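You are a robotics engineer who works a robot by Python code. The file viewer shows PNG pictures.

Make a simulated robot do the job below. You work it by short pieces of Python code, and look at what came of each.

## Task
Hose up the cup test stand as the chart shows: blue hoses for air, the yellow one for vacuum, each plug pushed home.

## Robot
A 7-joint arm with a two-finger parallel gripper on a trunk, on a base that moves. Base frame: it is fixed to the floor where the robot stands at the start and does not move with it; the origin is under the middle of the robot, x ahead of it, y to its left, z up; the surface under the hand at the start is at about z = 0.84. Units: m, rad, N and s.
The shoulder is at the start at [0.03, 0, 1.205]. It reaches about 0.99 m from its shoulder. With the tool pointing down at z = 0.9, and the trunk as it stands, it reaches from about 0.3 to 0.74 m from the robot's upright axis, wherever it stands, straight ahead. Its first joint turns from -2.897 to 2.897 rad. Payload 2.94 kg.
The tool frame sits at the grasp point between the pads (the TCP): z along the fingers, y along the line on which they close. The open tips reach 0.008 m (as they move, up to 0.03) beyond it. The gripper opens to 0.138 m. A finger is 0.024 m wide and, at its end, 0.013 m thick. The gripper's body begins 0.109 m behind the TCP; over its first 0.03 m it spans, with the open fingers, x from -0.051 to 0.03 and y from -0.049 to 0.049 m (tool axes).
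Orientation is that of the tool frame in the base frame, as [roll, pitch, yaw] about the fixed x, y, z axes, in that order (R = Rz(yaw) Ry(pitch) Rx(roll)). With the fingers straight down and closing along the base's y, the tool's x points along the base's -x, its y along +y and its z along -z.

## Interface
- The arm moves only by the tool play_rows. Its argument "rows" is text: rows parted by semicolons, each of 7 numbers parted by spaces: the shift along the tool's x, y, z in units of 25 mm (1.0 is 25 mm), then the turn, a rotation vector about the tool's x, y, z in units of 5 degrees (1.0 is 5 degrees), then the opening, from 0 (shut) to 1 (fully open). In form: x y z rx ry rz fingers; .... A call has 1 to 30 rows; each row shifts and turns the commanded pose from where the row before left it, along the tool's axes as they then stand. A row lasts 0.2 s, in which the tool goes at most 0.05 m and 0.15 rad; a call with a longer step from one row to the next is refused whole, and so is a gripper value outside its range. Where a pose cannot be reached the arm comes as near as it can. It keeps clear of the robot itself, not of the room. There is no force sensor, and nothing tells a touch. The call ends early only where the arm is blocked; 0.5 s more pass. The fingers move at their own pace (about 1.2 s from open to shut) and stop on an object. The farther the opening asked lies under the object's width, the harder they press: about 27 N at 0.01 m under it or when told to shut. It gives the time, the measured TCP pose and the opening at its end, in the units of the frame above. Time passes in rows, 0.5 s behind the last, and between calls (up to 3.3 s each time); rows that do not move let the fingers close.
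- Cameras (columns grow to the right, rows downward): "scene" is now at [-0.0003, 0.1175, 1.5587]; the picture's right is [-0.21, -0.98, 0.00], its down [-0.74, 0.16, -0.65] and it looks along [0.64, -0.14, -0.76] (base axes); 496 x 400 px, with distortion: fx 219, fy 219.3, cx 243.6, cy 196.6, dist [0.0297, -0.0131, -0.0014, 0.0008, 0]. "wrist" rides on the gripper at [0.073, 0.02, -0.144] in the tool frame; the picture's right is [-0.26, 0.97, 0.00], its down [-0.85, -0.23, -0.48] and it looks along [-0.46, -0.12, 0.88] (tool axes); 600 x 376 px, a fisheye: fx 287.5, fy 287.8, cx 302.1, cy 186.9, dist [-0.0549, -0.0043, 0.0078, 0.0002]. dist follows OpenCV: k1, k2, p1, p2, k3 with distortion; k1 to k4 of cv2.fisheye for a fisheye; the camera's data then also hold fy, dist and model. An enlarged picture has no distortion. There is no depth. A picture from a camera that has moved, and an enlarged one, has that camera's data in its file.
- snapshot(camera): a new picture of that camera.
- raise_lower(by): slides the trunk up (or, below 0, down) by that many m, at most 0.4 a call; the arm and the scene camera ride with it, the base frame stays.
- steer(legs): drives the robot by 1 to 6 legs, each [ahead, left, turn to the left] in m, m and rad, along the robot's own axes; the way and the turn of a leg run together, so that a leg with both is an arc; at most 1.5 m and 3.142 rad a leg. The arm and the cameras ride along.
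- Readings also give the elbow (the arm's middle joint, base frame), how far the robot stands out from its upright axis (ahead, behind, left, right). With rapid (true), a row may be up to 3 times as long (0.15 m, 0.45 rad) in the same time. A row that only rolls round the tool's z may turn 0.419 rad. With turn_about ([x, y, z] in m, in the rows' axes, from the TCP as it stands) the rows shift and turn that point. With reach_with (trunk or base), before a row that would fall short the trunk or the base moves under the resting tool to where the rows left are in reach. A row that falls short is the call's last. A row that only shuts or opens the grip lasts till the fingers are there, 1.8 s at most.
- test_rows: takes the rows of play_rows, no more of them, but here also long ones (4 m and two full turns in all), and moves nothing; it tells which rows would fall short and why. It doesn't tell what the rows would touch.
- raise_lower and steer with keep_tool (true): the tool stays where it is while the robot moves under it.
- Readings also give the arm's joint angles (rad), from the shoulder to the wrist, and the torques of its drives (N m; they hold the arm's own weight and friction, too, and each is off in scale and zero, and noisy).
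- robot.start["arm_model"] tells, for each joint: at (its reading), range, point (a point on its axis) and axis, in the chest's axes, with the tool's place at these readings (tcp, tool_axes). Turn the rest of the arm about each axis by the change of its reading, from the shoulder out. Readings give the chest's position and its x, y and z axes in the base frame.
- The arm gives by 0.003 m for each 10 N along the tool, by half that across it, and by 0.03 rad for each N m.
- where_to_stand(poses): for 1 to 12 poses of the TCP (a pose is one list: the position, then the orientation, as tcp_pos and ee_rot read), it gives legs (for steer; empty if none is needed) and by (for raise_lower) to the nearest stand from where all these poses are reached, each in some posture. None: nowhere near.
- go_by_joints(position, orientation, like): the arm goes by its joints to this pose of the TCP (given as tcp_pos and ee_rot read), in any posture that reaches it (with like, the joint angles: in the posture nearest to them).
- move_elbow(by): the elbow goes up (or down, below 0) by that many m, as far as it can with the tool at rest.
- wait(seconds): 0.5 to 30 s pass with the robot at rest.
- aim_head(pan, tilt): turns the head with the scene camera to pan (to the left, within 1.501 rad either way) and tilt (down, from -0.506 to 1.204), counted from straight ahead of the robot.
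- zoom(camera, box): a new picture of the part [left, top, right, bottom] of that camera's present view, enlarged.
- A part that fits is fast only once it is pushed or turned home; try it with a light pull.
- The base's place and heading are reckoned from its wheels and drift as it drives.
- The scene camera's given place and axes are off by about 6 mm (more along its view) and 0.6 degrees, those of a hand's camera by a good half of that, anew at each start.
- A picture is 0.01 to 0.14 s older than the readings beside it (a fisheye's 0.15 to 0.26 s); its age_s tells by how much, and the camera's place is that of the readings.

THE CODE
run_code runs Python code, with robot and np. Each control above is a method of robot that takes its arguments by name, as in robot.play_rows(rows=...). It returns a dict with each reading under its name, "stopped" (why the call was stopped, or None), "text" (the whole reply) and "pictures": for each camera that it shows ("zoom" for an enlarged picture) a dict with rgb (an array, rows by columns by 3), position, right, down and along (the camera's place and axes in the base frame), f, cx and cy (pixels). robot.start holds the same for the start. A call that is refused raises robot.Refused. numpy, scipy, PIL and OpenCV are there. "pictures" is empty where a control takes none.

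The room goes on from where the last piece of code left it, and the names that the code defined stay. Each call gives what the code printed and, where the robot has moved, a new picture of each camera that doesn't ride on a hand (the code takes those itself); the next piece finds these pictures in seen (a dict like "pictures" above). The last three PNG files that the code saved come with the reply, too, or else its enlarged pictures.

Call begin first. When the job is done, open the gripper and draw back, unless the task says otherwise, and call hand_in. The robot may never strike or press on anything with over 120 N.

Request:
begin()

```text
The code runs in /workdir/runs/start0.
clock: 0.0
tcp_pos: [0.3192, 0.2392, 1.2205]
ee_rot: [3.142, 0.0, -3.141]
gripper_width: 0.1379
joint angles: [-0.609, -0.007, 0.084, 1.885, 0.0, 1.264, 0.691]
joint torques: [0.11, -8.85, -0.2, -6.87, 0.12, 0.03, -0.03]
elbow: [0.0539, 0.0221, 1.5632]
trunk travel left (down, up): [-0.425, 0.029]
robot x, y, heading: [0.0017, 0.001, 0.002]
stands out: [0.37, 0.283, 0.333, 0.283]
chest position: [-0.0, 0.0001, 1.2056]
chest axes: [[1.0, 0.0, 0.0], [0.0, 1.0, 0.0], [0.0, 0.0, 1.0]]
head pan, tilt: [-0.216, 0.857]
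at 0 s; pictures: scene
```

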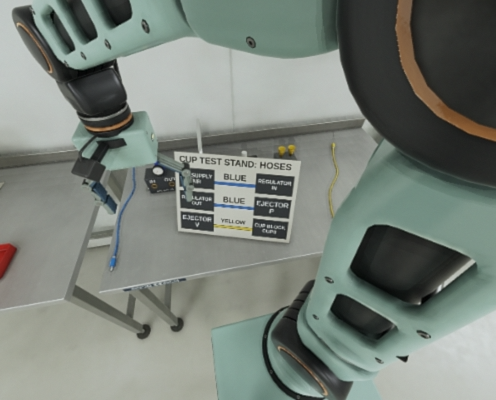

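```python
print(robot.start.keys())
print(robot.start['arm_model'])
print({k:v for k,v in robot.start['pictures']['scene'].items() if k!='rgb'})
from PIL import Image
r=robot.zoom(camera='scene',box=[140,110,360,280])
Image.fromarray(r['pictures']['zoom']['rgb']).save('a.png')
print(r['text'])
r=robot.snapshot(camera='wrist')
Image.fromarray(r['pictures']['wrist']['rgb']).save('b.png')
print(r['text'])
print({k:v for k,v in r['pictures']['wrist'].items() if k!='rgb'})
```

```text
dict_keys(['stopped', 'text', 'clock', 'tcp_pos', 'ee_rot', 'gripper_width', 'joint angles', 'joint torques', 'elbow', 'trunk travel left (down, up)', 'robot x, y, heading', 'stands out', 'chest position', 'chest axes', 'head pan, tilt', 'pictures', 'arm_model'])
{'at': [-0.60825, -0.0075, 0.0836, 1.88496, 0.00052, 1.26414, 0.6915], 'range': [[-2.86234, 2.86234], [-1.46608, 2.05949], [-2.56563, 2.56563], [0.03491, 2.56563], [-2.86234, 2.86234], [-2.00713, 2.00713], [-3.00197, 3.00197]], 'point': [[0.03, 0.0, -0.14], [0.03, 0.0, 0.0], [0.0293, -0.0005, 0.108], [0.0541, 0.0203, 0.3602], [0.1443, 0.095, 0.359], [0.3191, 0.2397, 0.2872], [0.3191, 0.2397, 0.2172]], 'axis': [[0.0, 0.0, -1.0], [-0.5714, 0.8206, 0.0], [-0.0062, -0.0043, 1.0], [-0.6379, 0.7701, -0.0006], [0.7343, 0.608, -0.3019], [-0.6378, 0.7702, -0.0001], [0.0, -0.0001, -1.0]], 'slides': [False, False, False, False, False, False, False], 'tcp': [0.3191, 0.2396, 0.0152], 'tool_axes': [[-1.0, -0.0001, 0.0], [-0.0001, 1.0, -0.0001], [0.0, -0.0001, -1.0]]}
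{'position': array([-3.0000e-04,  1.1750e-01,  1.5587e+00]), 'right': array([-0.2147, -0.9767,  0.    ]), 'down': array([-0.7385,  0.1623, -0.6544]), 'along': array([ 0.6391, -0.1405, -0.7562]), 'f': 219.0, 'cx': 243.6, 'cy': 196.6, 'fy': 219.3, 'dist': array([ 0.0297, -0.0131, -0.0014,  0.0008,  0.    ]), 'model': 'radial', 'age_s': 0.017}
2.27 times; it has an f, cx and cy of its own
taken
{'position': array([0.245 , 0.26  , 1.3642]), 'right': array([0.2619, 0.9651, 0.001 ]), 'down': array([ 0.8493, -0.231 ,  0.4749]), 'along': array([ 0.4585, -0.1236, -0.8801]), 'f': 287.5, 'cx': 302.1, 'cy': 186.9, 'fy': 287.8, 'dist': array([-0.0549, -0.0043,  0.0078,  0.0002]), 'model': 'fisheye', 'age_s': 0.176}
at 0 s; pictures: a.png, b.png
```

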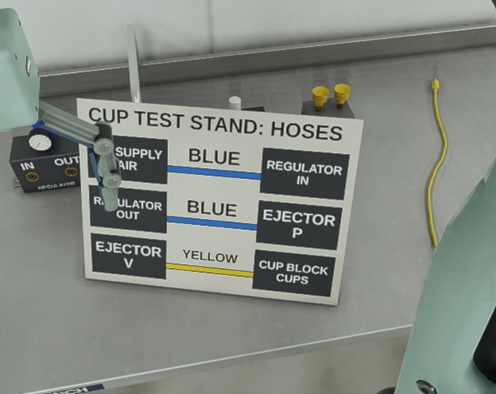

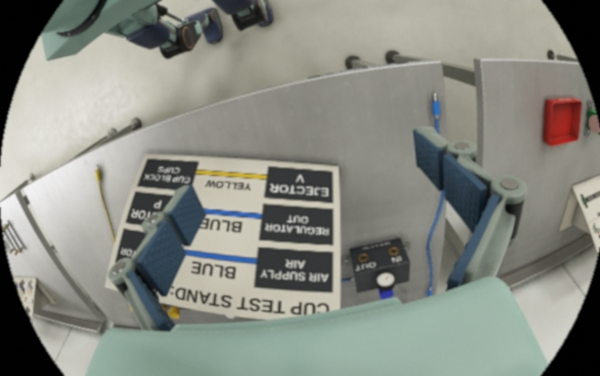

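```python
import cv2, numpy as np
from scipy.spatial.transform import Rotation as Rot
np.set_printoptions(precision=4,suppress=True)
def save(p,name,scale=1):
    im=p['rgb'] if isinstance(p,dict) else p
    if scale!=1: im=cv2.resize(im,None,fx=scale,fy=scale,interpolation=cv2.INTER_CUBIC)
    Image.fromarray(im).save(name)
def ray(p,u,v):
    pts=np.array([[[u,v]]],float)
    K=np.array([[p['f'],0,p['cx']],[0,p.get('fy',p['f']),p['cy']],[0,0,1]])
    m=p.get('model')
    if m=='fisheye': xy=cv2.fisheye.undistortPoints(pts,K,np.array(p['dist'],float))[0,0]
    elif m=='radial': xy=cv2.undistortPoints(pts,K,np.array(p['dist'],float))[0,0]
    else: xy=np.array([(u-p['cx'])/K[0,0],(v-p['cy'])/K[1,1]])
    d=xy[0]*np.array(p['right'])+xy[1]*np.array(p['down'])+np.array(p['along'])
    return np.array(p['position']),d/np.linalg.norm(d)
def onz(p,u,v,z):
    o,d=ray(p,u,v); return o+d*(z-o[2])/d[2]
def proj(p,X):
    X=np.atleast_2d(X)-np.array(p['position'])
    c=np.stack([X@p['right'],X@p['down'],X@p['along']],1)
    K=np.array([[p['f'],0,p['cx']],[0,p.get('fy',p['f']),p['cy']],[0,0,1]])
    m=p.get('model')
    if m=='fisheye': return cv2.fisheye.projectPoints(c[None],np.zeros(3),np.zeros(3),K,np.array(p['dist'],float))[0][0]
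    d=np.array(p['dist'],float) if m=='radial' else np.zeros(5)
    return cv2.projectPoints(c,np.zeros(3),np.zeros(3),K,d)[0][:,0]
def tri(obs):
    A=np.zeros((3,3));b=np.zeros(3);L=[]
    for p,u,v in obs:
        o,d=ray(p,u,v);M=np.eye(3)-np.outer(d,d);A+=M;b+=M@o;L.append((o,M))
    X=np.linalg.solve(A,b)
    return X,[float(np.linalg.norm(M@(X-o))) for o,M in L]
r=robot.aim_head(pan=0.5,tilt=0.7);print(r['text']); print(r['pictures'].keys())
p=robot.snapshot(camera='scene')['pictures']['scene'];save(p,'a.png',2)
r=robot.aim_head(pan=-0.9,tilt=0.7)
p=robot.snapshot(camera='scene')['pictures']['scene'];save(p,'b.png',2)
r=robot.aim_head(pan=0,tilt=0.7)
p=robot.snapshot(camera='scene')['pictures']['scene'];save(p,'c.png',2)
```

```text
clock: 2.0
tcp_pos: [0.3192, 0.2392, 1.2205]
ee_rot: [3.142, 0.0, -3.141]
gripper_width: 0.1379
joint angles: [-0.609, -0.007, 0.084, 1.885, 0.0, 1.264, 0.691]
joint torques: [0.33, -8.84, -0.35, -6.72, 0.1, 0.07, -0.05]
elbow: [0.0539, 0.0221, 1.5632]
trunk travel left (down, up): [-0.425, 0.029]
robot x, y, heading: [0.0017, 0.001, 0.002]
stands out: [0.37, 0.283, 0.333, 0.283]
chest position: [-0.0, 0.0001, 1.2056]
chest axes: [[1.0, 0.0, 0.0], [0.0, 1.0, 0.0], [0.0, 0.0, 1.0]]
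head pan, tilt: [0.501, 0.698]
dict_keys([])
at 6 s; pictures: scene, a.png, b.png, c.png
```

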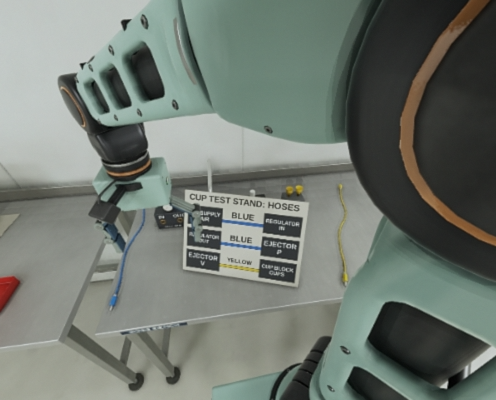

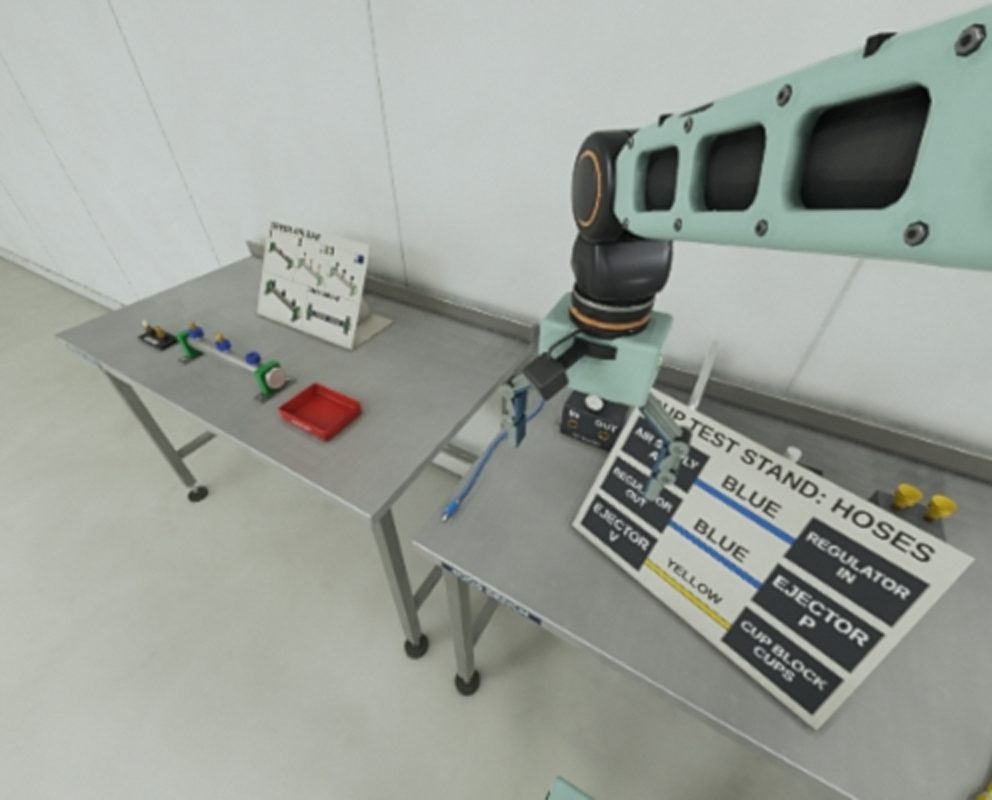

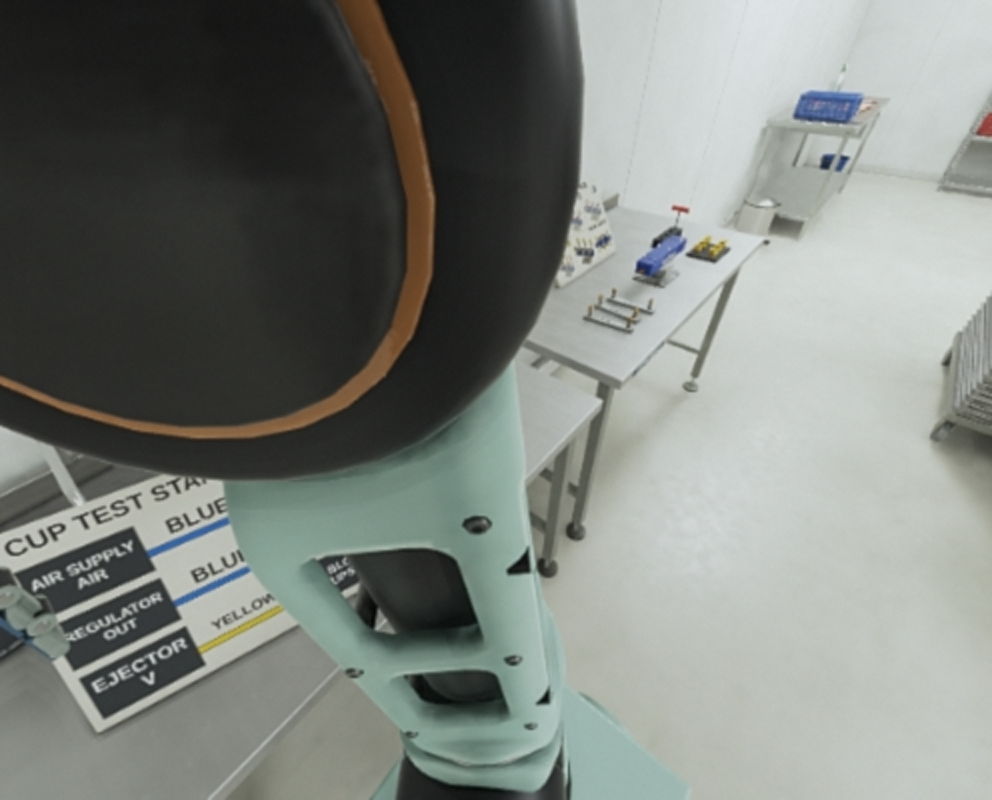

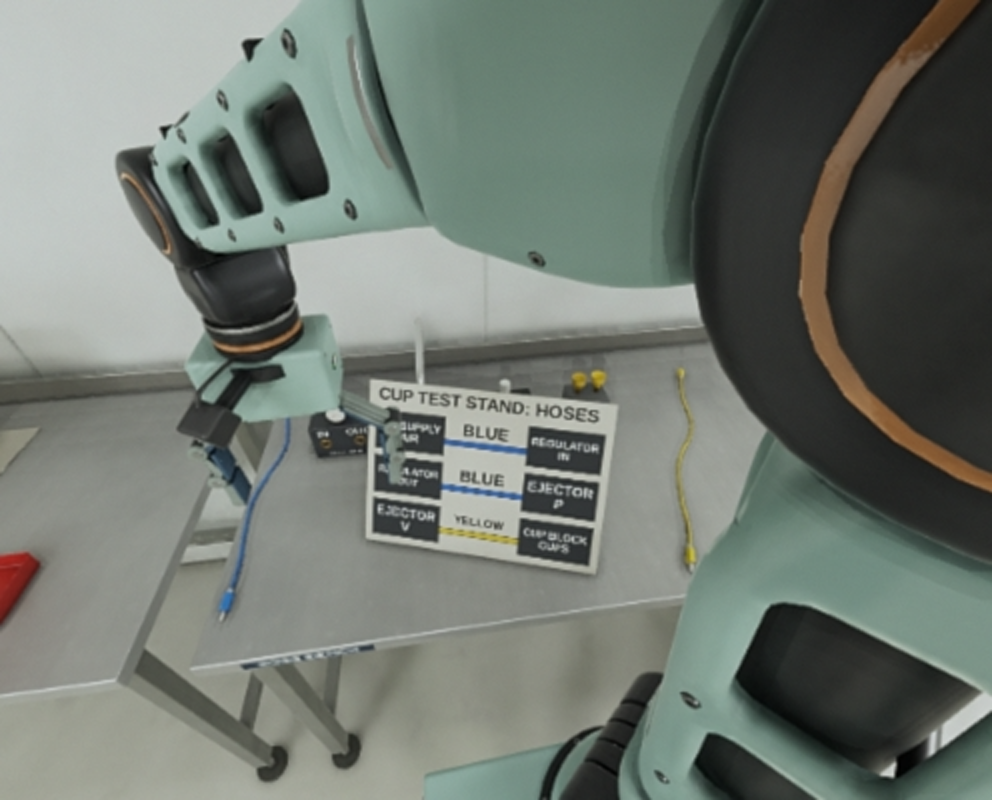

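```python
for n,(u,v) in dict(blue_near=(222,615),blue_far=(288,420),yel_near=(692,570),yel_far=(680,370),reg=(340,457),chartBL=(367,540),chartBR=(596,574),tabcorner=(192,667),tabedge=(680,597),back=(690,345),cups=(590,395),pipe=(420,380)).items():
    print(n,onz(p,u/2,v/2,0.84))
ps=robot.start['pictures']['scene']
pw=robot.snapshot(camera='wrist')['pictures']['wrist']
print('chart TL',tri([(p,370/2,380/2),(pw,340,313)]))
print('chart BL',tri([(p,367/2,540/2),(pw,340,166)]))
print('chart BR',tri([(p,596/2,574/2),(pw,146,153)]))
print('chart TR',tri([(p,618/2,405/2),(pw,105,288)]))
print('blue near',tri([(p,222/2,618/2),(pw,435,93)]))
print('corner',tri([(p,192/2,667/2),(pw,441,62)]))
print(pw['rgb'].shape)
```

```text
blue_near [0.3935 0.4856 0.84  ]
blue_far [0.8505 0.459  0.84  ]
yel_near [ 0.3322 -0.3002  0.84  ]
yel_far [ 0.8716 -0.5716  0.84  ]
reg [0.707  0.3268 0.84  ]
chartBL [0.4888 0.2611 0.84  ]
chartBR [ 0.3532 -0.133   0.84  ]
tabcorner [0.3219 0.508  0.84  ]
tabedge [ 0.2921 -0.2558  0.84  ]
back [ 0.9801 -0.6619  0.84  ]
cups [ 0.8132 -0.2917  0.84  ]
pipe [0.9521 0.1371 0.84  ]
chart TL (array([0.648 , 0.2186, 1.0801]), [0.006143297794725476, 0.006143297794725619])
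chart BL (array([0.5149, 0.2715, 0.7965]), [0.0029644317121015813, 0.0029644317121016585])
chart BR (array([ 0.3507, -0.1312,  0.8354]), [0.0049806999200039895, 0.004980699920003933])
chart TR (array([ 0.4879, -0.177 ,  1.1061]), [0.0009915909840894903, 0.0009915909840895426])
blue near (array([0.3789, 0.4813, 0.8587]), [0.005704495376398782, 0.005704495376398658])
corner (array([0.3222, 0.5143, 0.8404]), [0.005754364664951611, 0.005754364664951647])
(376, 600, 3)
at 6 s; pictures: none, as the robot has not moved
```

```python
S={}
def upd(r):
    S['r']=r; S['p']=np.array(r['tcp_pos']); S['R']=Rot.from_euler('xyz',r['ee_rot']).as_matrix(); S['w']=r['gripper_width']; S['q']=np.array(r['joint angles'])
    return r
upd(robot.wait(seconds=0.5))
S['g']=1.0
def mkrows(p0,R0,p1,R1,g,step=0.04,astep=0.12,n=None):
    rv=Rot.from_matrix(R0.T@R1).as_rotvec()
    if n is None: n=max(1,int(np.ceil(max(np.linalg.norm(p1-p0)/step,np.linalg.norm(rv)/astep))))
    rows=[];R=R0.copy()
    for i in range(n):
        d=R.T@(p1-p0)/n
        rows.append(list(d/0.025)+list(rv/n/np.radians(5))+[g])
        R=R@Rot.from_rotvec(rv/n).as_matrix()
    return rows
def fmt(rows): return '; '.join(' '.join('%.4f'%x for x in r) for r in rows)
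def brief(r):
    print('t',r['clock'],'p',np.array(r['tcp_pos']),'rot',np.array(r['ee_rot']),'w',r['gripper_width'],'stopped',r['stopped'])
def goto(p=None,R=None,g=None,step=0.04,astep=0.12,test=False,v=True,**kw):
    p=S['p'] if p is None else np.array(p,float); R=S['R'] if R is None else R
    if g is not None: S['g']=g
    rows=mkrows(S['p'],S['R'],p,R,S['g'],step,astep)
    if test: 
        r=robot.test_rows(rows=fmt(rows[:30]));print(r['text']);return r
    for i in range(0,len(rows),30):
        r=upd(robot.play_rows(rows=fmt(rows[i:i+30]),**kw))
        if r['stopped']: break
    if v: brief(r)
    return r
def Rdown(yaw=0,tilt=0):
    # fingers down, tool y along base y turned by yaw; tilt>0 leans fingers forward
    return Rot.from_euler('z',yaw).as_matrix()@Rot.from_euler('y',-tilt).as_matrix()@np.diag([-1.,1,-1])
def snap(name=None,cam='wrist',scale=2):
    p=robot.snapshot(camera=cam)['pictures'][cam]
    if name: save(p,name,scale)
    return p
r=goto([0.58,0.25,1.26],Rdown())
print(r['text'])
w1=snap('a.png')
r=goto([0.62,-0.05,1.26],Rdown())
w2=snap('b.png')
```

```text
t 8.2 p [0.5807 0.2486 1.2583] rot [-3.141 -0.004  3.14 ] w 0.1379 stopped None
clock: 8.2
tcp_pos: [0.5807, 0.2486, 1.2583]
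ee_rot: [-3.141, -0.004, 3.14]
gripper_width: 0.1379
joint angles: [-0.422, 0.719, 0.003, 0.728, -0.002, 1.698, 0.426]
joint torques: [0.08, -19.61, -0.15, -6.95, 0.01, 0.05, -0.01]
elbow: [0.2681, 0.1102, 1.4538]
joints allow a turn about the tool's z of: [2.793, -3.665]
trunk travel left (down, up): [-0.425, 0.029]
robot x, y, heading: [0.0017, 0.001, 0.002]
stands out: [0.632, 0.283, 0.343, 0.283]
chest position: [-0.0005, 0.0001, 1.2056]
chest axes: [[1.0, 0.0, 0.0005], [0.0, 1.0, 0.0001], [-0.0005, -0.0001, 1.0]]
head pan, tilt: [-0.175, 0.698]
t 10.2 p [ 0.6207 -0.0503  1.2616] rot [ 3.138  0.    -3.14 ] w 0.1379 stopped None
at 10 s; pictures: scene, a.png, b.png
```

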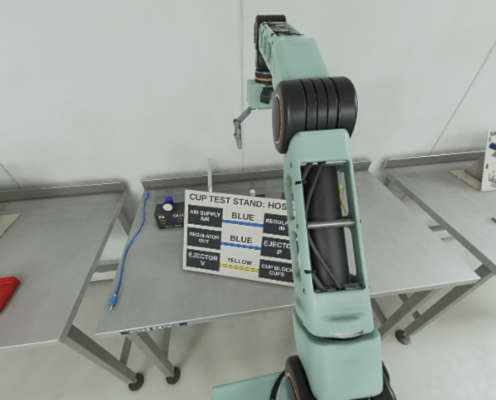

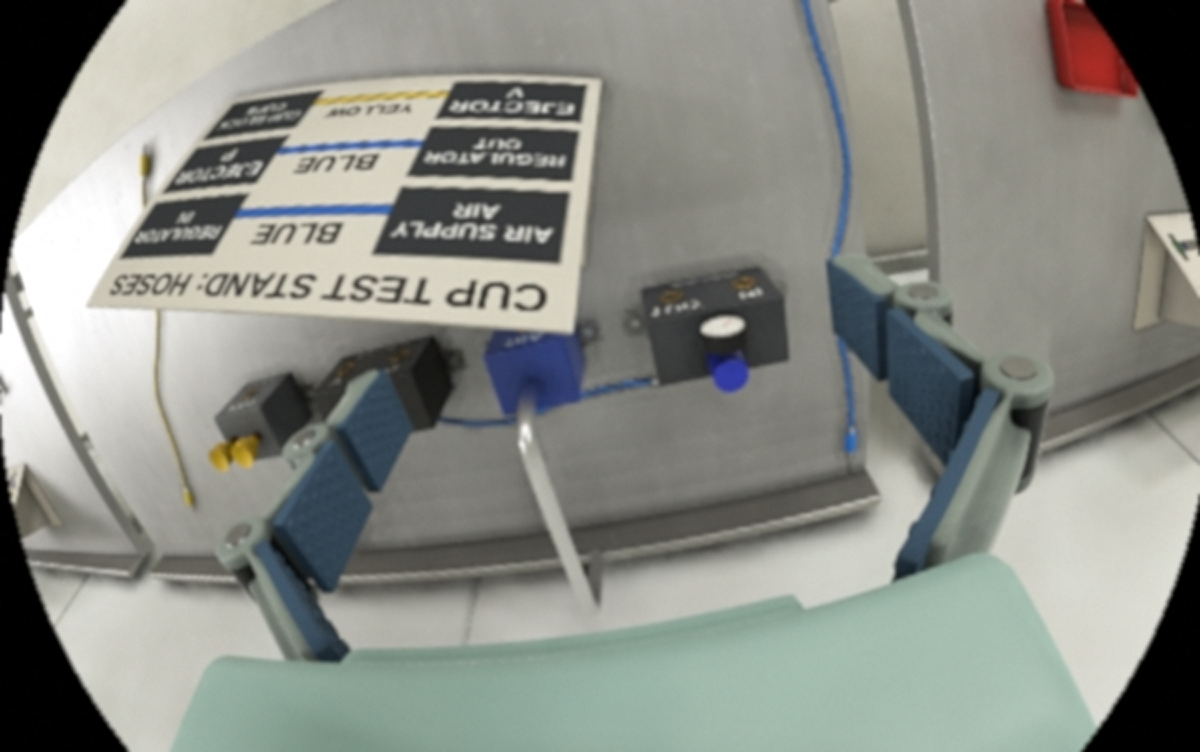

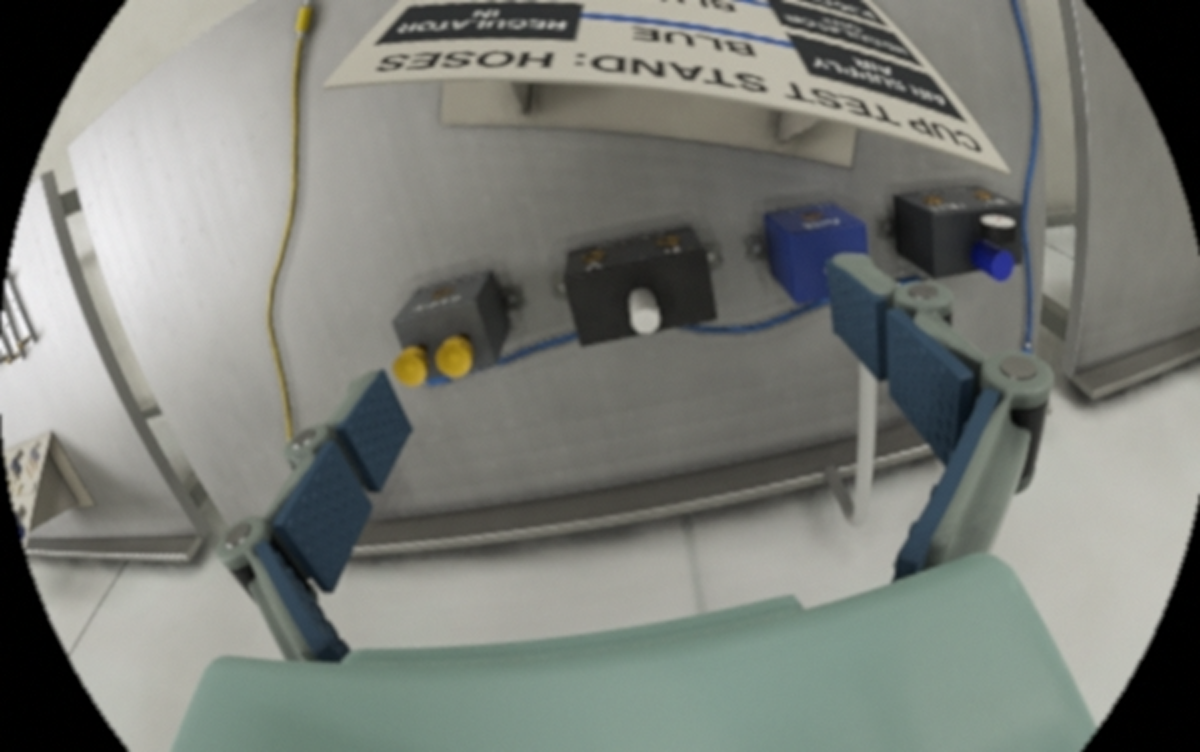

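```python
def zoom(box,name=None,cam='wrist',scale=1):
    p=robot.zoom(camera=cam,box=[float(b) for b in box])['pictures']['zoom']
    if name: save(p,name,scale)
    return p
z1=zoom([180,105,300,205],'a.png',scale=2)
z2=zoom([265,95,385,185],'b.png',scale=2)
z3=zoom([365,75,525,165],'c.png',scale=2)
print(z1['rgb'].shape,{k:v for k,v in z1.items() if k!='rgb'})
```

```text
(600, 600, 3) {'position': array([ 0.5474, -0.0304,  1.4054]), 'right': array([0.2606, 0.9655, 0.0034]), 'down': array([ 0.8489, -0.2309,  0.4755]), 'along': array([ 0.4598, -0.121 , -0.8797]), 'f': 1284.2, 'cx': 609.1, 'cy': 460.3, 'age_s': 0.188}
at 10 s; pictures: a.png, b.png, c.png
```

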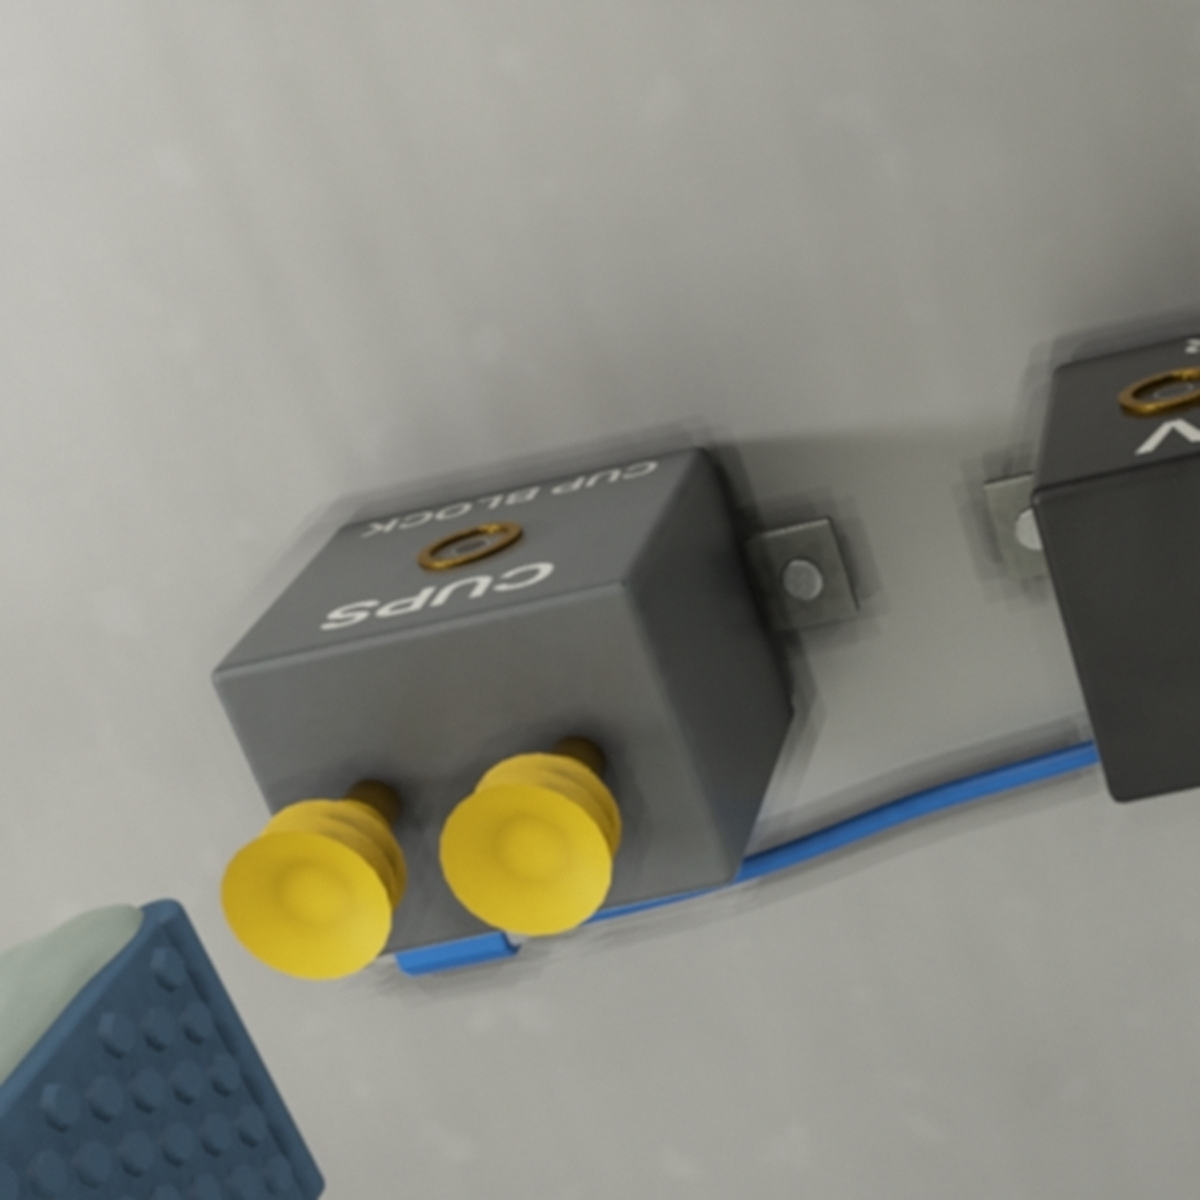

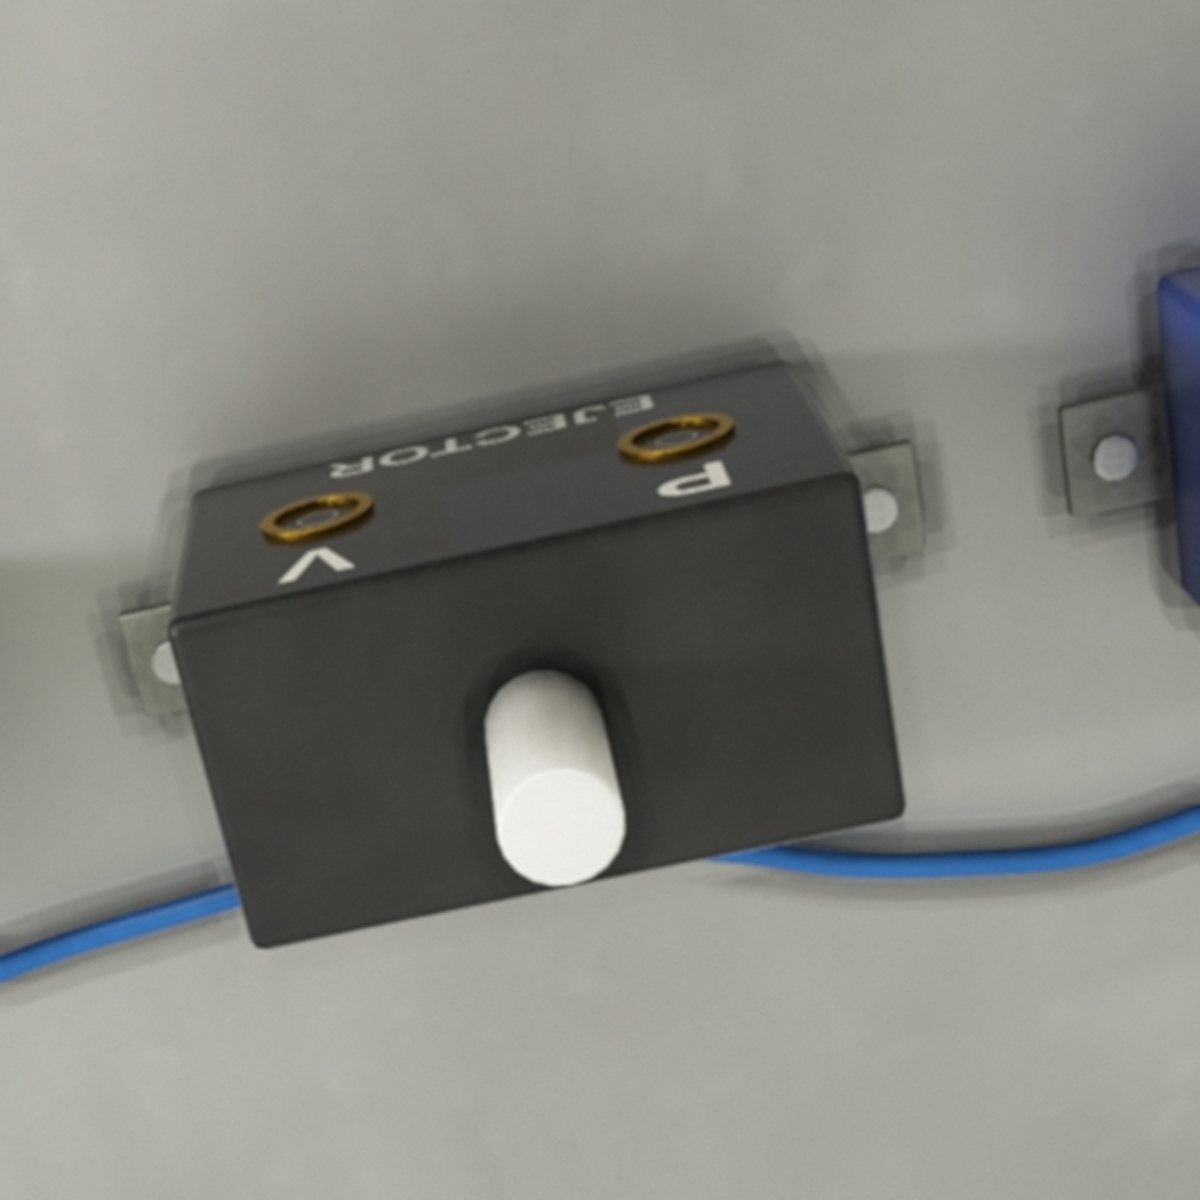

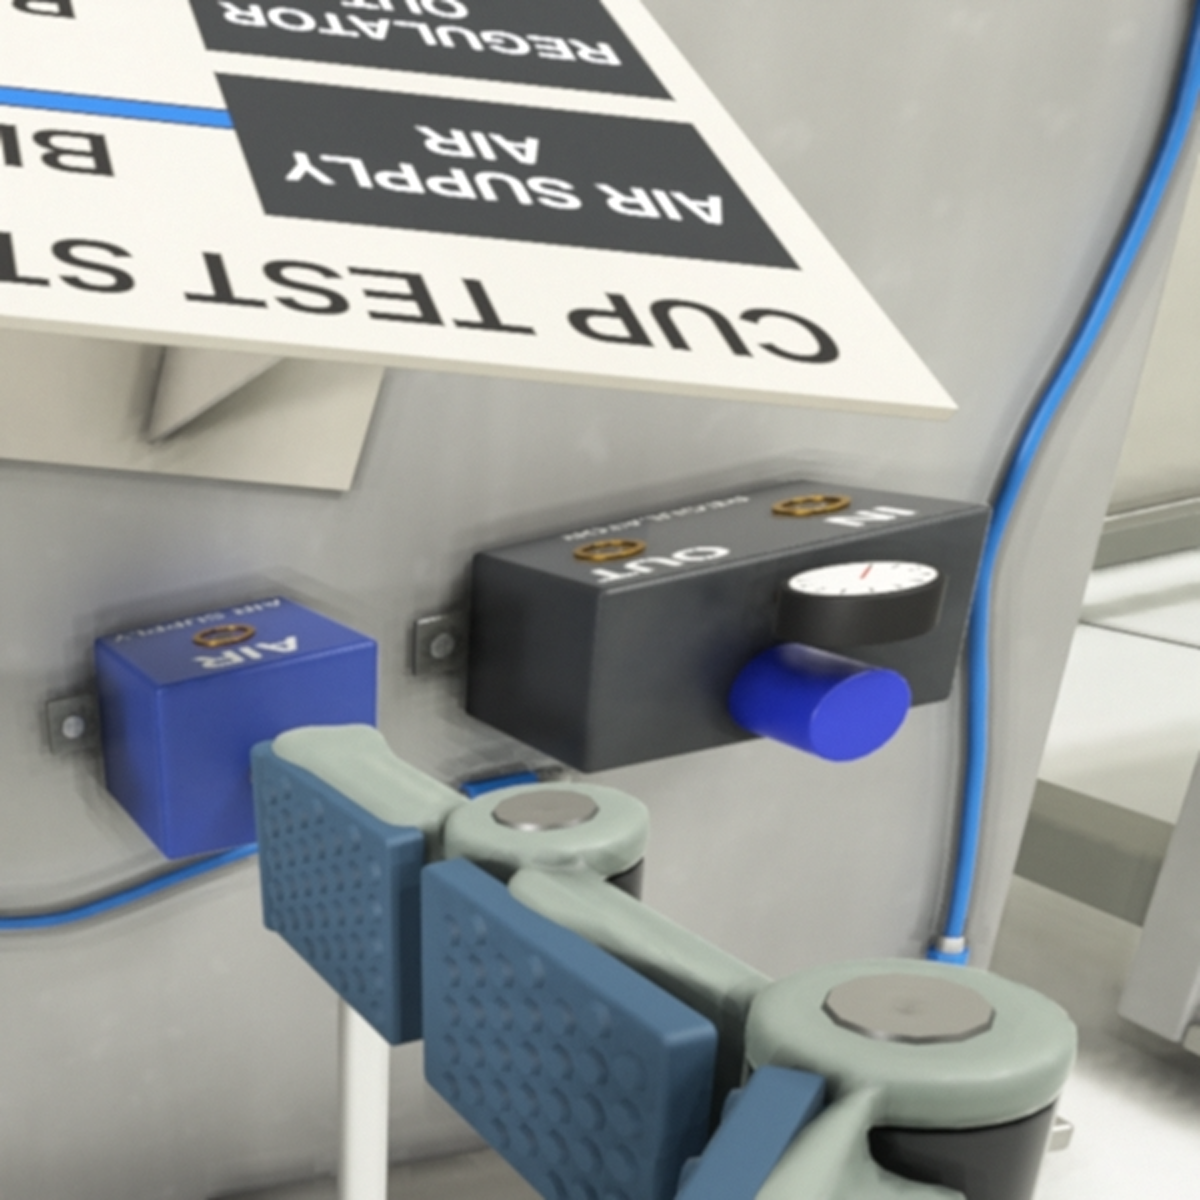

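```python
def T2(n,a,b):
    X,e=tri([(w1,a[0]/2,a[1]/2),(w2,b[0]/2,b[1]/2)]);print(n,X,np.round(e,4));return X
T2('chartTL',(575,332),(1008,171))
T2('chartTR',(88,305),(327,86))
T2('IN',(744,284),(981,197))
T2('OUT',(671,296),(935,203))
T2('P',(401,356),(668,241))
T2('V',(355,367),(595,257))
T2('CUPS',(252,393),(444,293))
T2('knob',(730,374),(997,263))
T2('cupL',(242,452),(454,356))
T2('cupR',(220,456),(410,366))
T2('reg top front left',(783,297),(1019,201))
T2('reg top back left',(788,358),(1010,247))
T2('yel near',(146,160),(303,20))
T2('pipe end',(594,603),(861,517))
for n,uv in dict(baseL=(850,165),baseR=(443,124),yn=(306,5),back1=(690,500),back2=(400,530),bl_r=(430,383),bl_m=(740,330),bl_l=(920,279),bl1far=(1028,350)).items(): print(n,onz(w2,uv[0]/2,uv[1]/2,0.84))
for n,uv in dict(chBL=(603,78),chBR=(237,92),yf=(190,505),bl_l=(655,381),bl1far=(852,455),tabcornerback=(860,470)).items(): print(n,onz(w1,uv[0]/2,uv[1]/2,0.84))
```

```text
chartTL [0.6319 0.218  1.1034] [0.0015 0.0015]
chartTR [ 0.489  -0.1743  1.1015] [0.0003 0.0003]
IN [0.7183 0.3543 0.8801] [0.0006 0.0006]
OUT [0.7119 0.281  0.8888] [0.0014 0.0014]
P [ 0.7007 -0.0072  0.882 ] [0.0011 0.0011]
V [ 0.7043 -0.0796  0.8634] [0.0014 0.0014]
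CUPS [ 0.6904 -0.2319  0.8838] [0.0001 0.0001]
knob [0.7639 0.3147 0.9617] [0.0025 0.0025]
cupL [ 0.7226 -0.2107  0.9724] [0.0002 0.0002]
cupR [ 0.7223 -0.2564  0.9686] [0. 0.]
reg top front left [0.718  0.3809 0.9244] [0.0039 0.0039]
reg top back left [0.7802 0.3778 0.9141] [0.0108 0.0108]
yel near [ 0.3436 -0.3129  0.8228] [0.0004 0.0004]
pipe end [0.9888 0.1284 1.0043] [0.0019 0.0019]
baseL [0.6707 0.205  0.84  ]
baseR [ 0.5297 -0.189   0.84  ]
yn [ 0.3343 -0.2964  0.84  ]
back1 [ 1.0536 -0.0486  0.84  ]
back2 [ 1.0126 -0.459   0.84  ]
bl_r [ 0.8013 -0.3078  0.84  ]
bl_m [0.8293 0.0503 0.84  ]
bl_l [0.8182 0.2819 0.84  ]
bl1far [0.963  0.4787 0.84  ]
chBL [0.4925 0.2721 0.84  ]
chBR [ 0.3465 -0.1149  0.84  ]
yf [ 0.8632 -0.5741  0.84  ]
bl_l [0.8243 0.2428 0.84  ]
bl1far [1.003  0.4743 0.84  ]
tabcornerback [1.0336 0.4865 0.84  ]
at 10 s; pictures: none, as the robot has not moved
```

```python
def zoomat(X,half=50,name=None,cam='wrist',scale=1,p=None):
    if p is None: p=snap(cam=cam)
    u,v=proj(p,np.array(X,float))[0]
    H,W=p['rgb'].shape[:2]
    u=np.clip(u,half,W-half);v=np.clip(v,half,H-half)
    return zoom([u-half,v-half,u+half,v+half],name,cam,scale)
goto([0.66,0.15,1.24],Rdown())
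w3=snap('a.png')
zA1=zoomat([0.72,0.14,0.88],50,'b.png',p=w3)
goto([0.55,0.45,1.24],Rdown())
goto([0.45,0.47,1.0],Rdown())
w4=snap('c.png')
```

```text
t 13.5 p [0.6583 0.1509 1.2382] rot [-3.139  0.011 -3.14 ] w 0.1379 stopped None
t 14.5 p [0.6263 0.2451 1.2389] rot [-3.137  0.003 -3.141] w 0.1379 stopped None
t 17.0 p [0.4473 0.4706 1.0008] rot [3.14  0.006 3.141] w 0.1379 stopped None
at 17 s; pictures: scene, a.png, b.png, c.png
```

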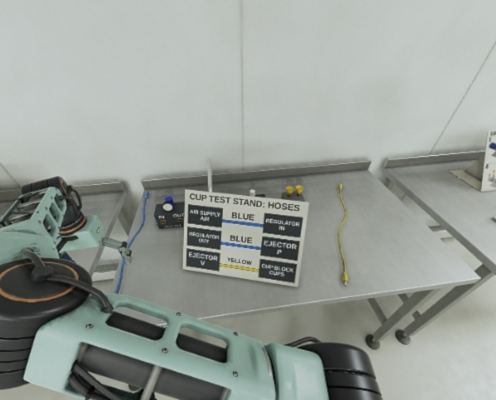

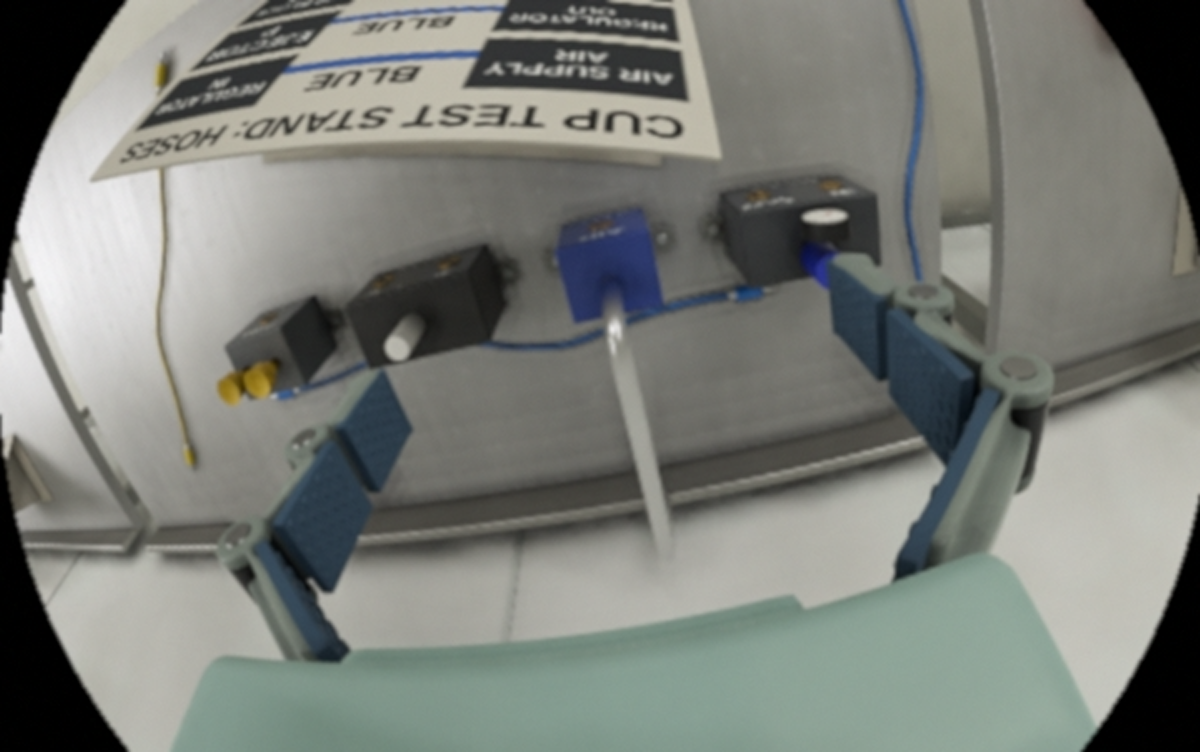

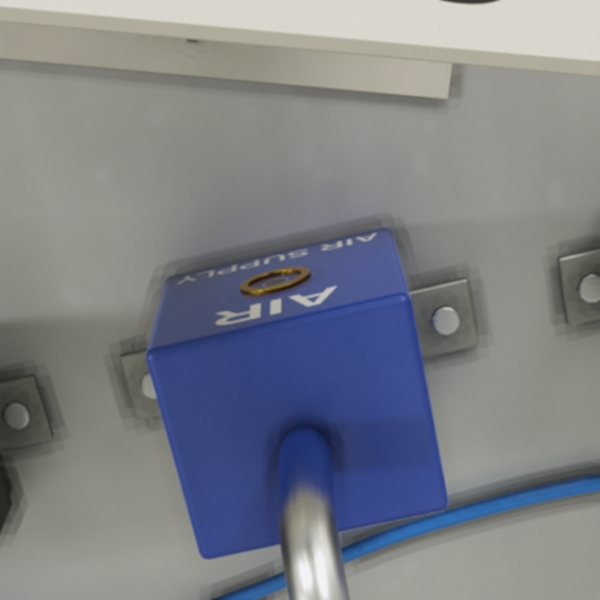

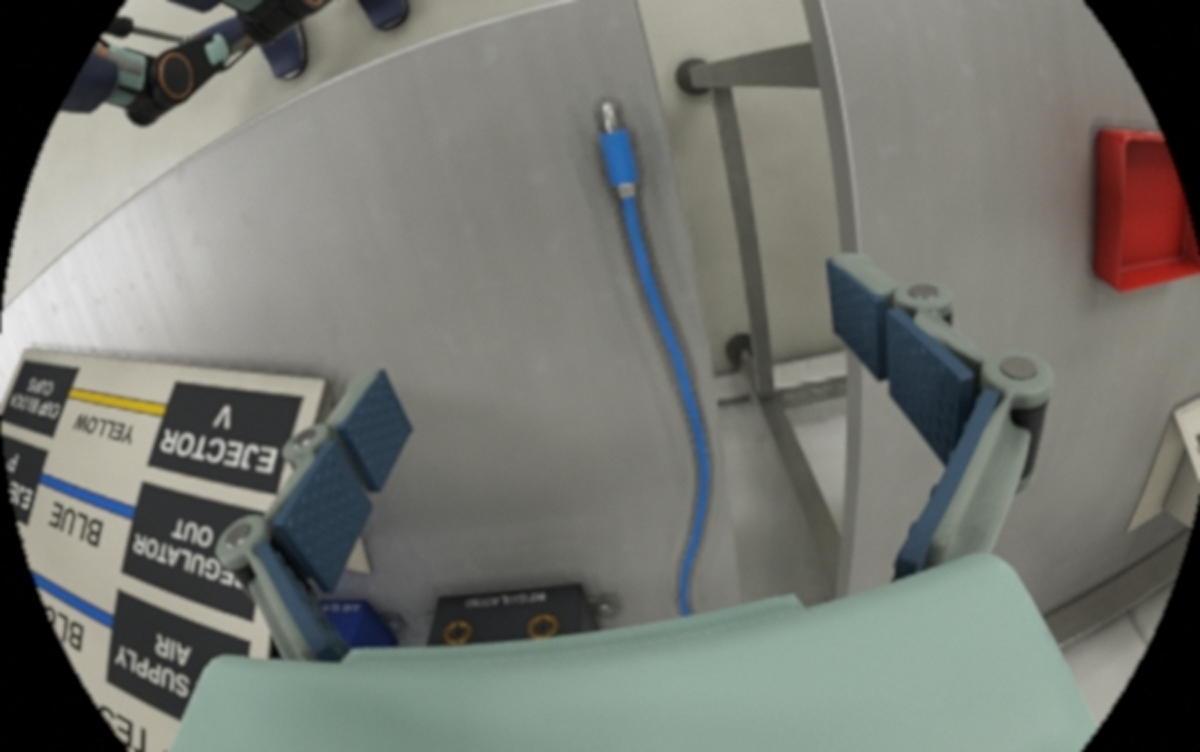

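```python
print(S['r']['text'])
zp=zoom([270,35,350,115],'a.png',scale=1.5)
zr=zoom([205,270,315,340],'b.png',scale=1.5)
zs=zoom([0,150,180,330],'c.png',cam='scene',scale=2)
```

```text
clock: 17.0
tcp_pos: [0.4473, 0.4706, 1.0008]
ee_rot: [3.14, 0.006, 3.141]
gripper_width: 0.1379
joint angles: [-1.333, 1.136, -1.042, 1.152, 0.941, 1.316, 0.386]
joint torques: [0.45, -20.71, -6.45, -3.89, 0.23, -0.02, -0.08]
elbow: [0.1379, 0.3172, 1.341]
joints allow a turn about the tool's z of: [2.618, -4.189]
trunk travel left (down, up): [-0.425, 0.029]
robot x, y, heading: [0.0017, 0.001, 0.002]
stands out: [0.498, 0.283, 0.565, 0.283]
chest position: [0.0009, 0.0002, 1.2044]
chest axes: [[1.0, 0.0, 0.0001], [0.0, 1.0, 0.0002], [-0.0001, -0.0002, 1.0]]
head pan, tilt: [-0.175, 0.698]
at 17 s; pictures: a.png, b.png, c.png
```

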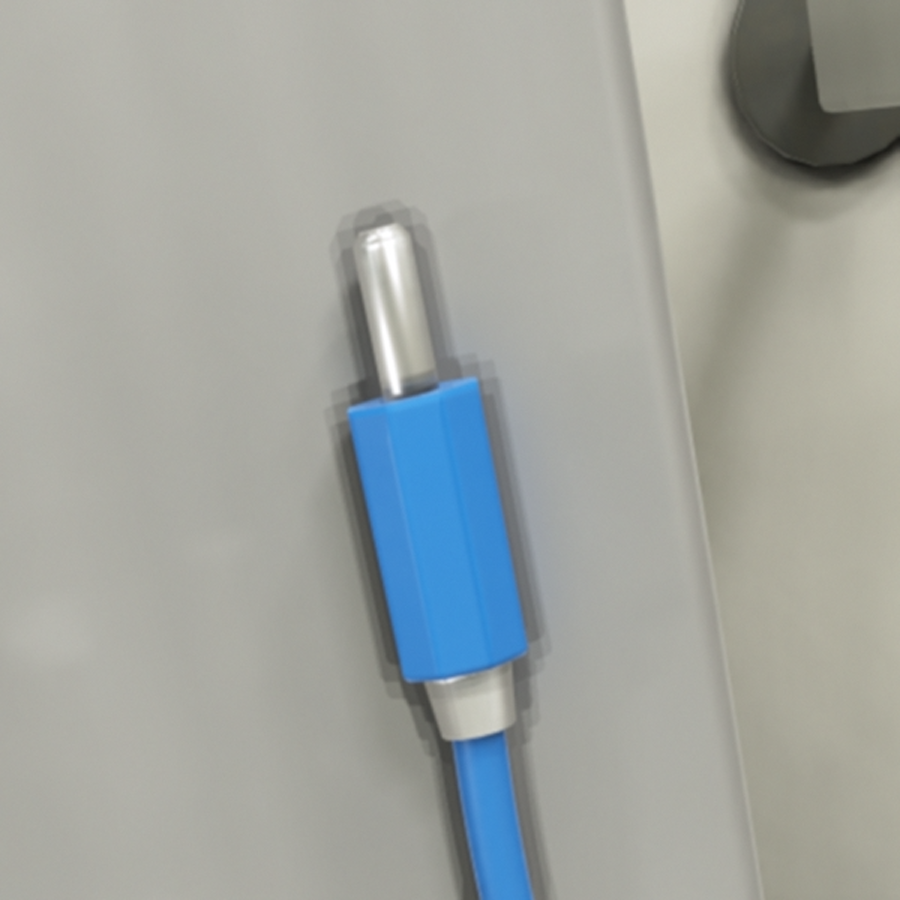

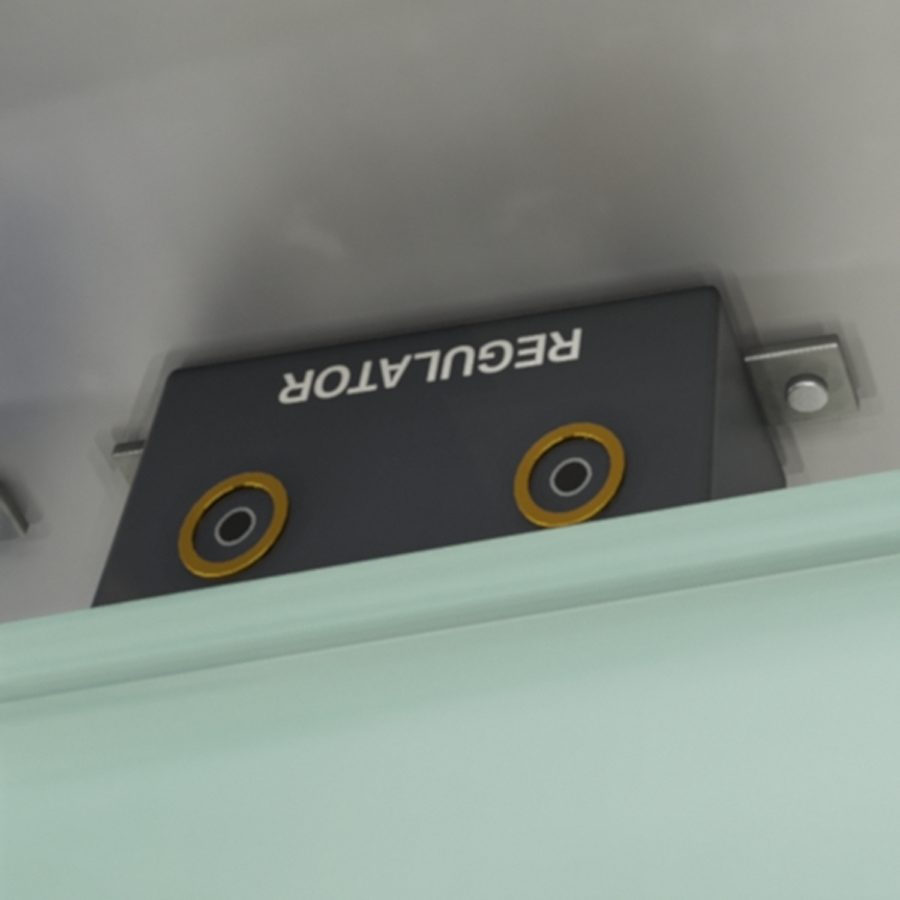

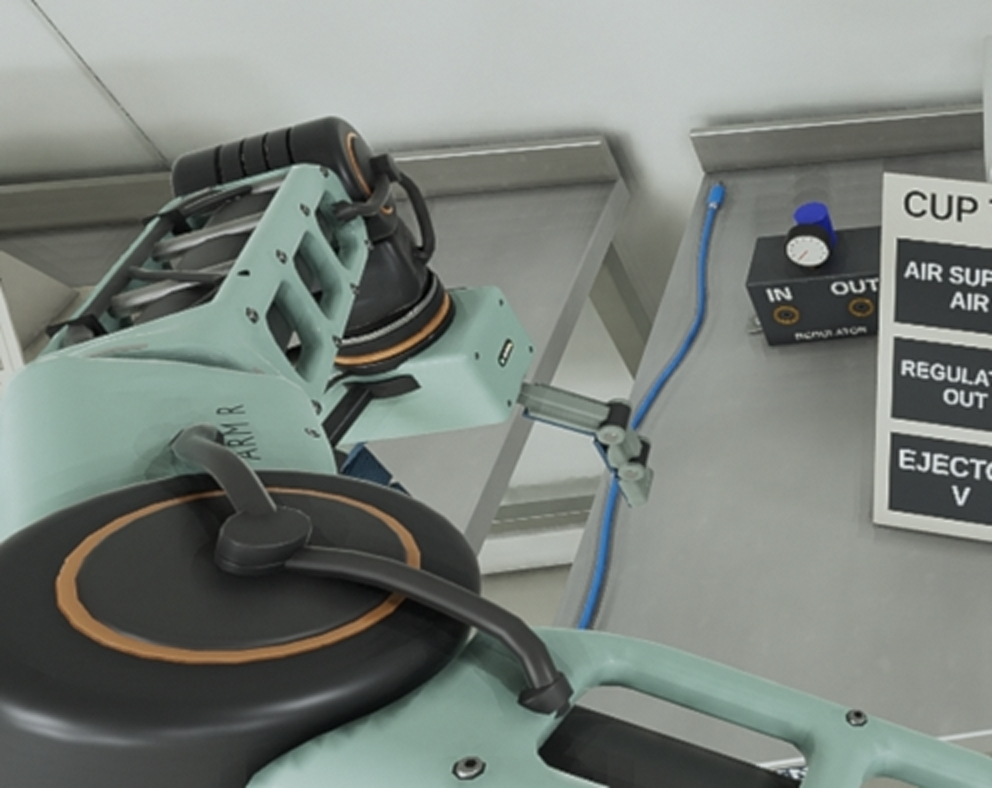

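```python
AM=robot.start['arm_model']
q0=np.array(AM['at']);PT=np.array(AM['point']);AX=np.array(AM['axis']);AX/=np.linalg.norm(AX,axis=1)[:,None]
QR=np.array(AM['range'])
def fk(q,chest=None,CA=None):
    if chest is None: chest=np.array(S['r']['chest position']);CA=np.array(S['r']['chest axes']).T
    R=CA.copy();t=np.array(chest,float);pts=[];axs=[]
    for i in range(7):
        pts.append(R@PT[i]+t);axs.append(R@AX[i])
        Ri=Rot.from_rotvec(AX[i]*(q[i]-q0[i])).as_matrix()
        t=t+R@(PT[i]-Ri@PT[i]);R=R@Ri
    return np.array(pts),np.array(axs),R@np.array(AM['tcp'])+t,R@np.array(AM['tool_axes']).T
pts,axs,tp,tR=fk(S['q']);print(pts,tp,S['p'],tR)
class Short(Exception): pass
def goto(p=None,R=None,g=None,step=0.04,astep=0.12,test=False,v=True,tol=0.008,**kw):
    p=S['p'] if p is None else np.array(p,float); R=S['R'] if R is None else R
    if g is not None: S['g']=g
    rows=mkrows(S['p'],S['R'],p,R,S['g'],step,astep)
    if test: 
        r=robot.test_rows(rows=fmt(rows[:30]));print(r['text']);return r
    for i in range(0,len(rows),30):
        r=upd(robot.play_rows(rows=fmt(rows[i:i+30]),**kw))
        if r['stopped']: break
    if v: brief(r)
    e=np.linalg.norm(S['p']-p);ea=np.linalg.norm(Rot.from_matrix(S['R'].T@R).as_rotvec())
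    if r['stopped'] or e>tol or ea>0.05:
        print(r['text']);raise Short('%.4f %.3f'%(e,ea))
    return r
def brief(r):
    print('t',r['clock'],'p',np.array(r['tcp_pos']),'rot',np.array(r['ee_rot']),'w',r['gripper_width'],'elb',r['elbow'],'q',r['joint angles'],r['stopped'] or '')
r=upd(robot.move_elbow(by=0.2));print(r['text'])
goto([0.40,0.45,1.1],Rdown())
goto([0.40,0.45,1.1],Rdown(-2.0),test=True)
goto([0.40,0.45,1.1],Rdown(2.0),test=True)
```

```text
[[0.0309 0.0002 1.0644]
 [0.0309 0.0002 1.2044]
 [0.054  0.0954 1.25  ]
 [0.1382 0.3175 1.3405]
 [0.2333 0.3855 1.3324]
 [0.4473 0.4715 1.2738]
 [0.4477 0.4717 1.2038]] [0.4488 0.4721 1.0018] [0.4473 0.4706 1.0008] [[-1.      0.0041  0.0052]
 [ 0.0041  1.      0.0025]
 [-0.0052  0.0025 -1.    ]]
clock: 18.6
tcp_pos: [0.4478, 0.4721, 1.0026]
ee_rot: [3.138, 0.006, 3.141]
gripper_width: 0.1379
joint angles: [-1.044, 0.923, -0.372, 1.152, 0.326, 1.117, 0.668]
joint torques: [0.52, -21.45, -2.83, -6.07, 0.2, 0.03, -0.1]
elbow: [0.1951, 0.2583, 1.3981]
out of reach, approached as far as the arm can: row 1
trunk travel left (down, up): [-0.425, 0.029]
robot x, y, heading: [0.0017, 0.001, 0.002]
stands out: [0.499, 0.283, 0.565, 0.283]
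chest position: [0.001, 0.0004, 1.2043]
chest axes: [[1.0, 0.0, 0.0], [0.0, 1.0, 0.0], [0.0, 0.0, 1.0]]
head pan, tilt: [-0.175, 0.698]
t 19.6 p [0.4012 0.4503 1.1024] rot [ 3.14  -0.001  3.141] w 0.1379 elb [0.1524, 0.2228, 1.4656] q [-1.124, 0.675, -0.398, 1.304, 0.265, 1.211, 0.714] 
every row is in reach
every row is in reach
at 20 s; pictures: scene
```

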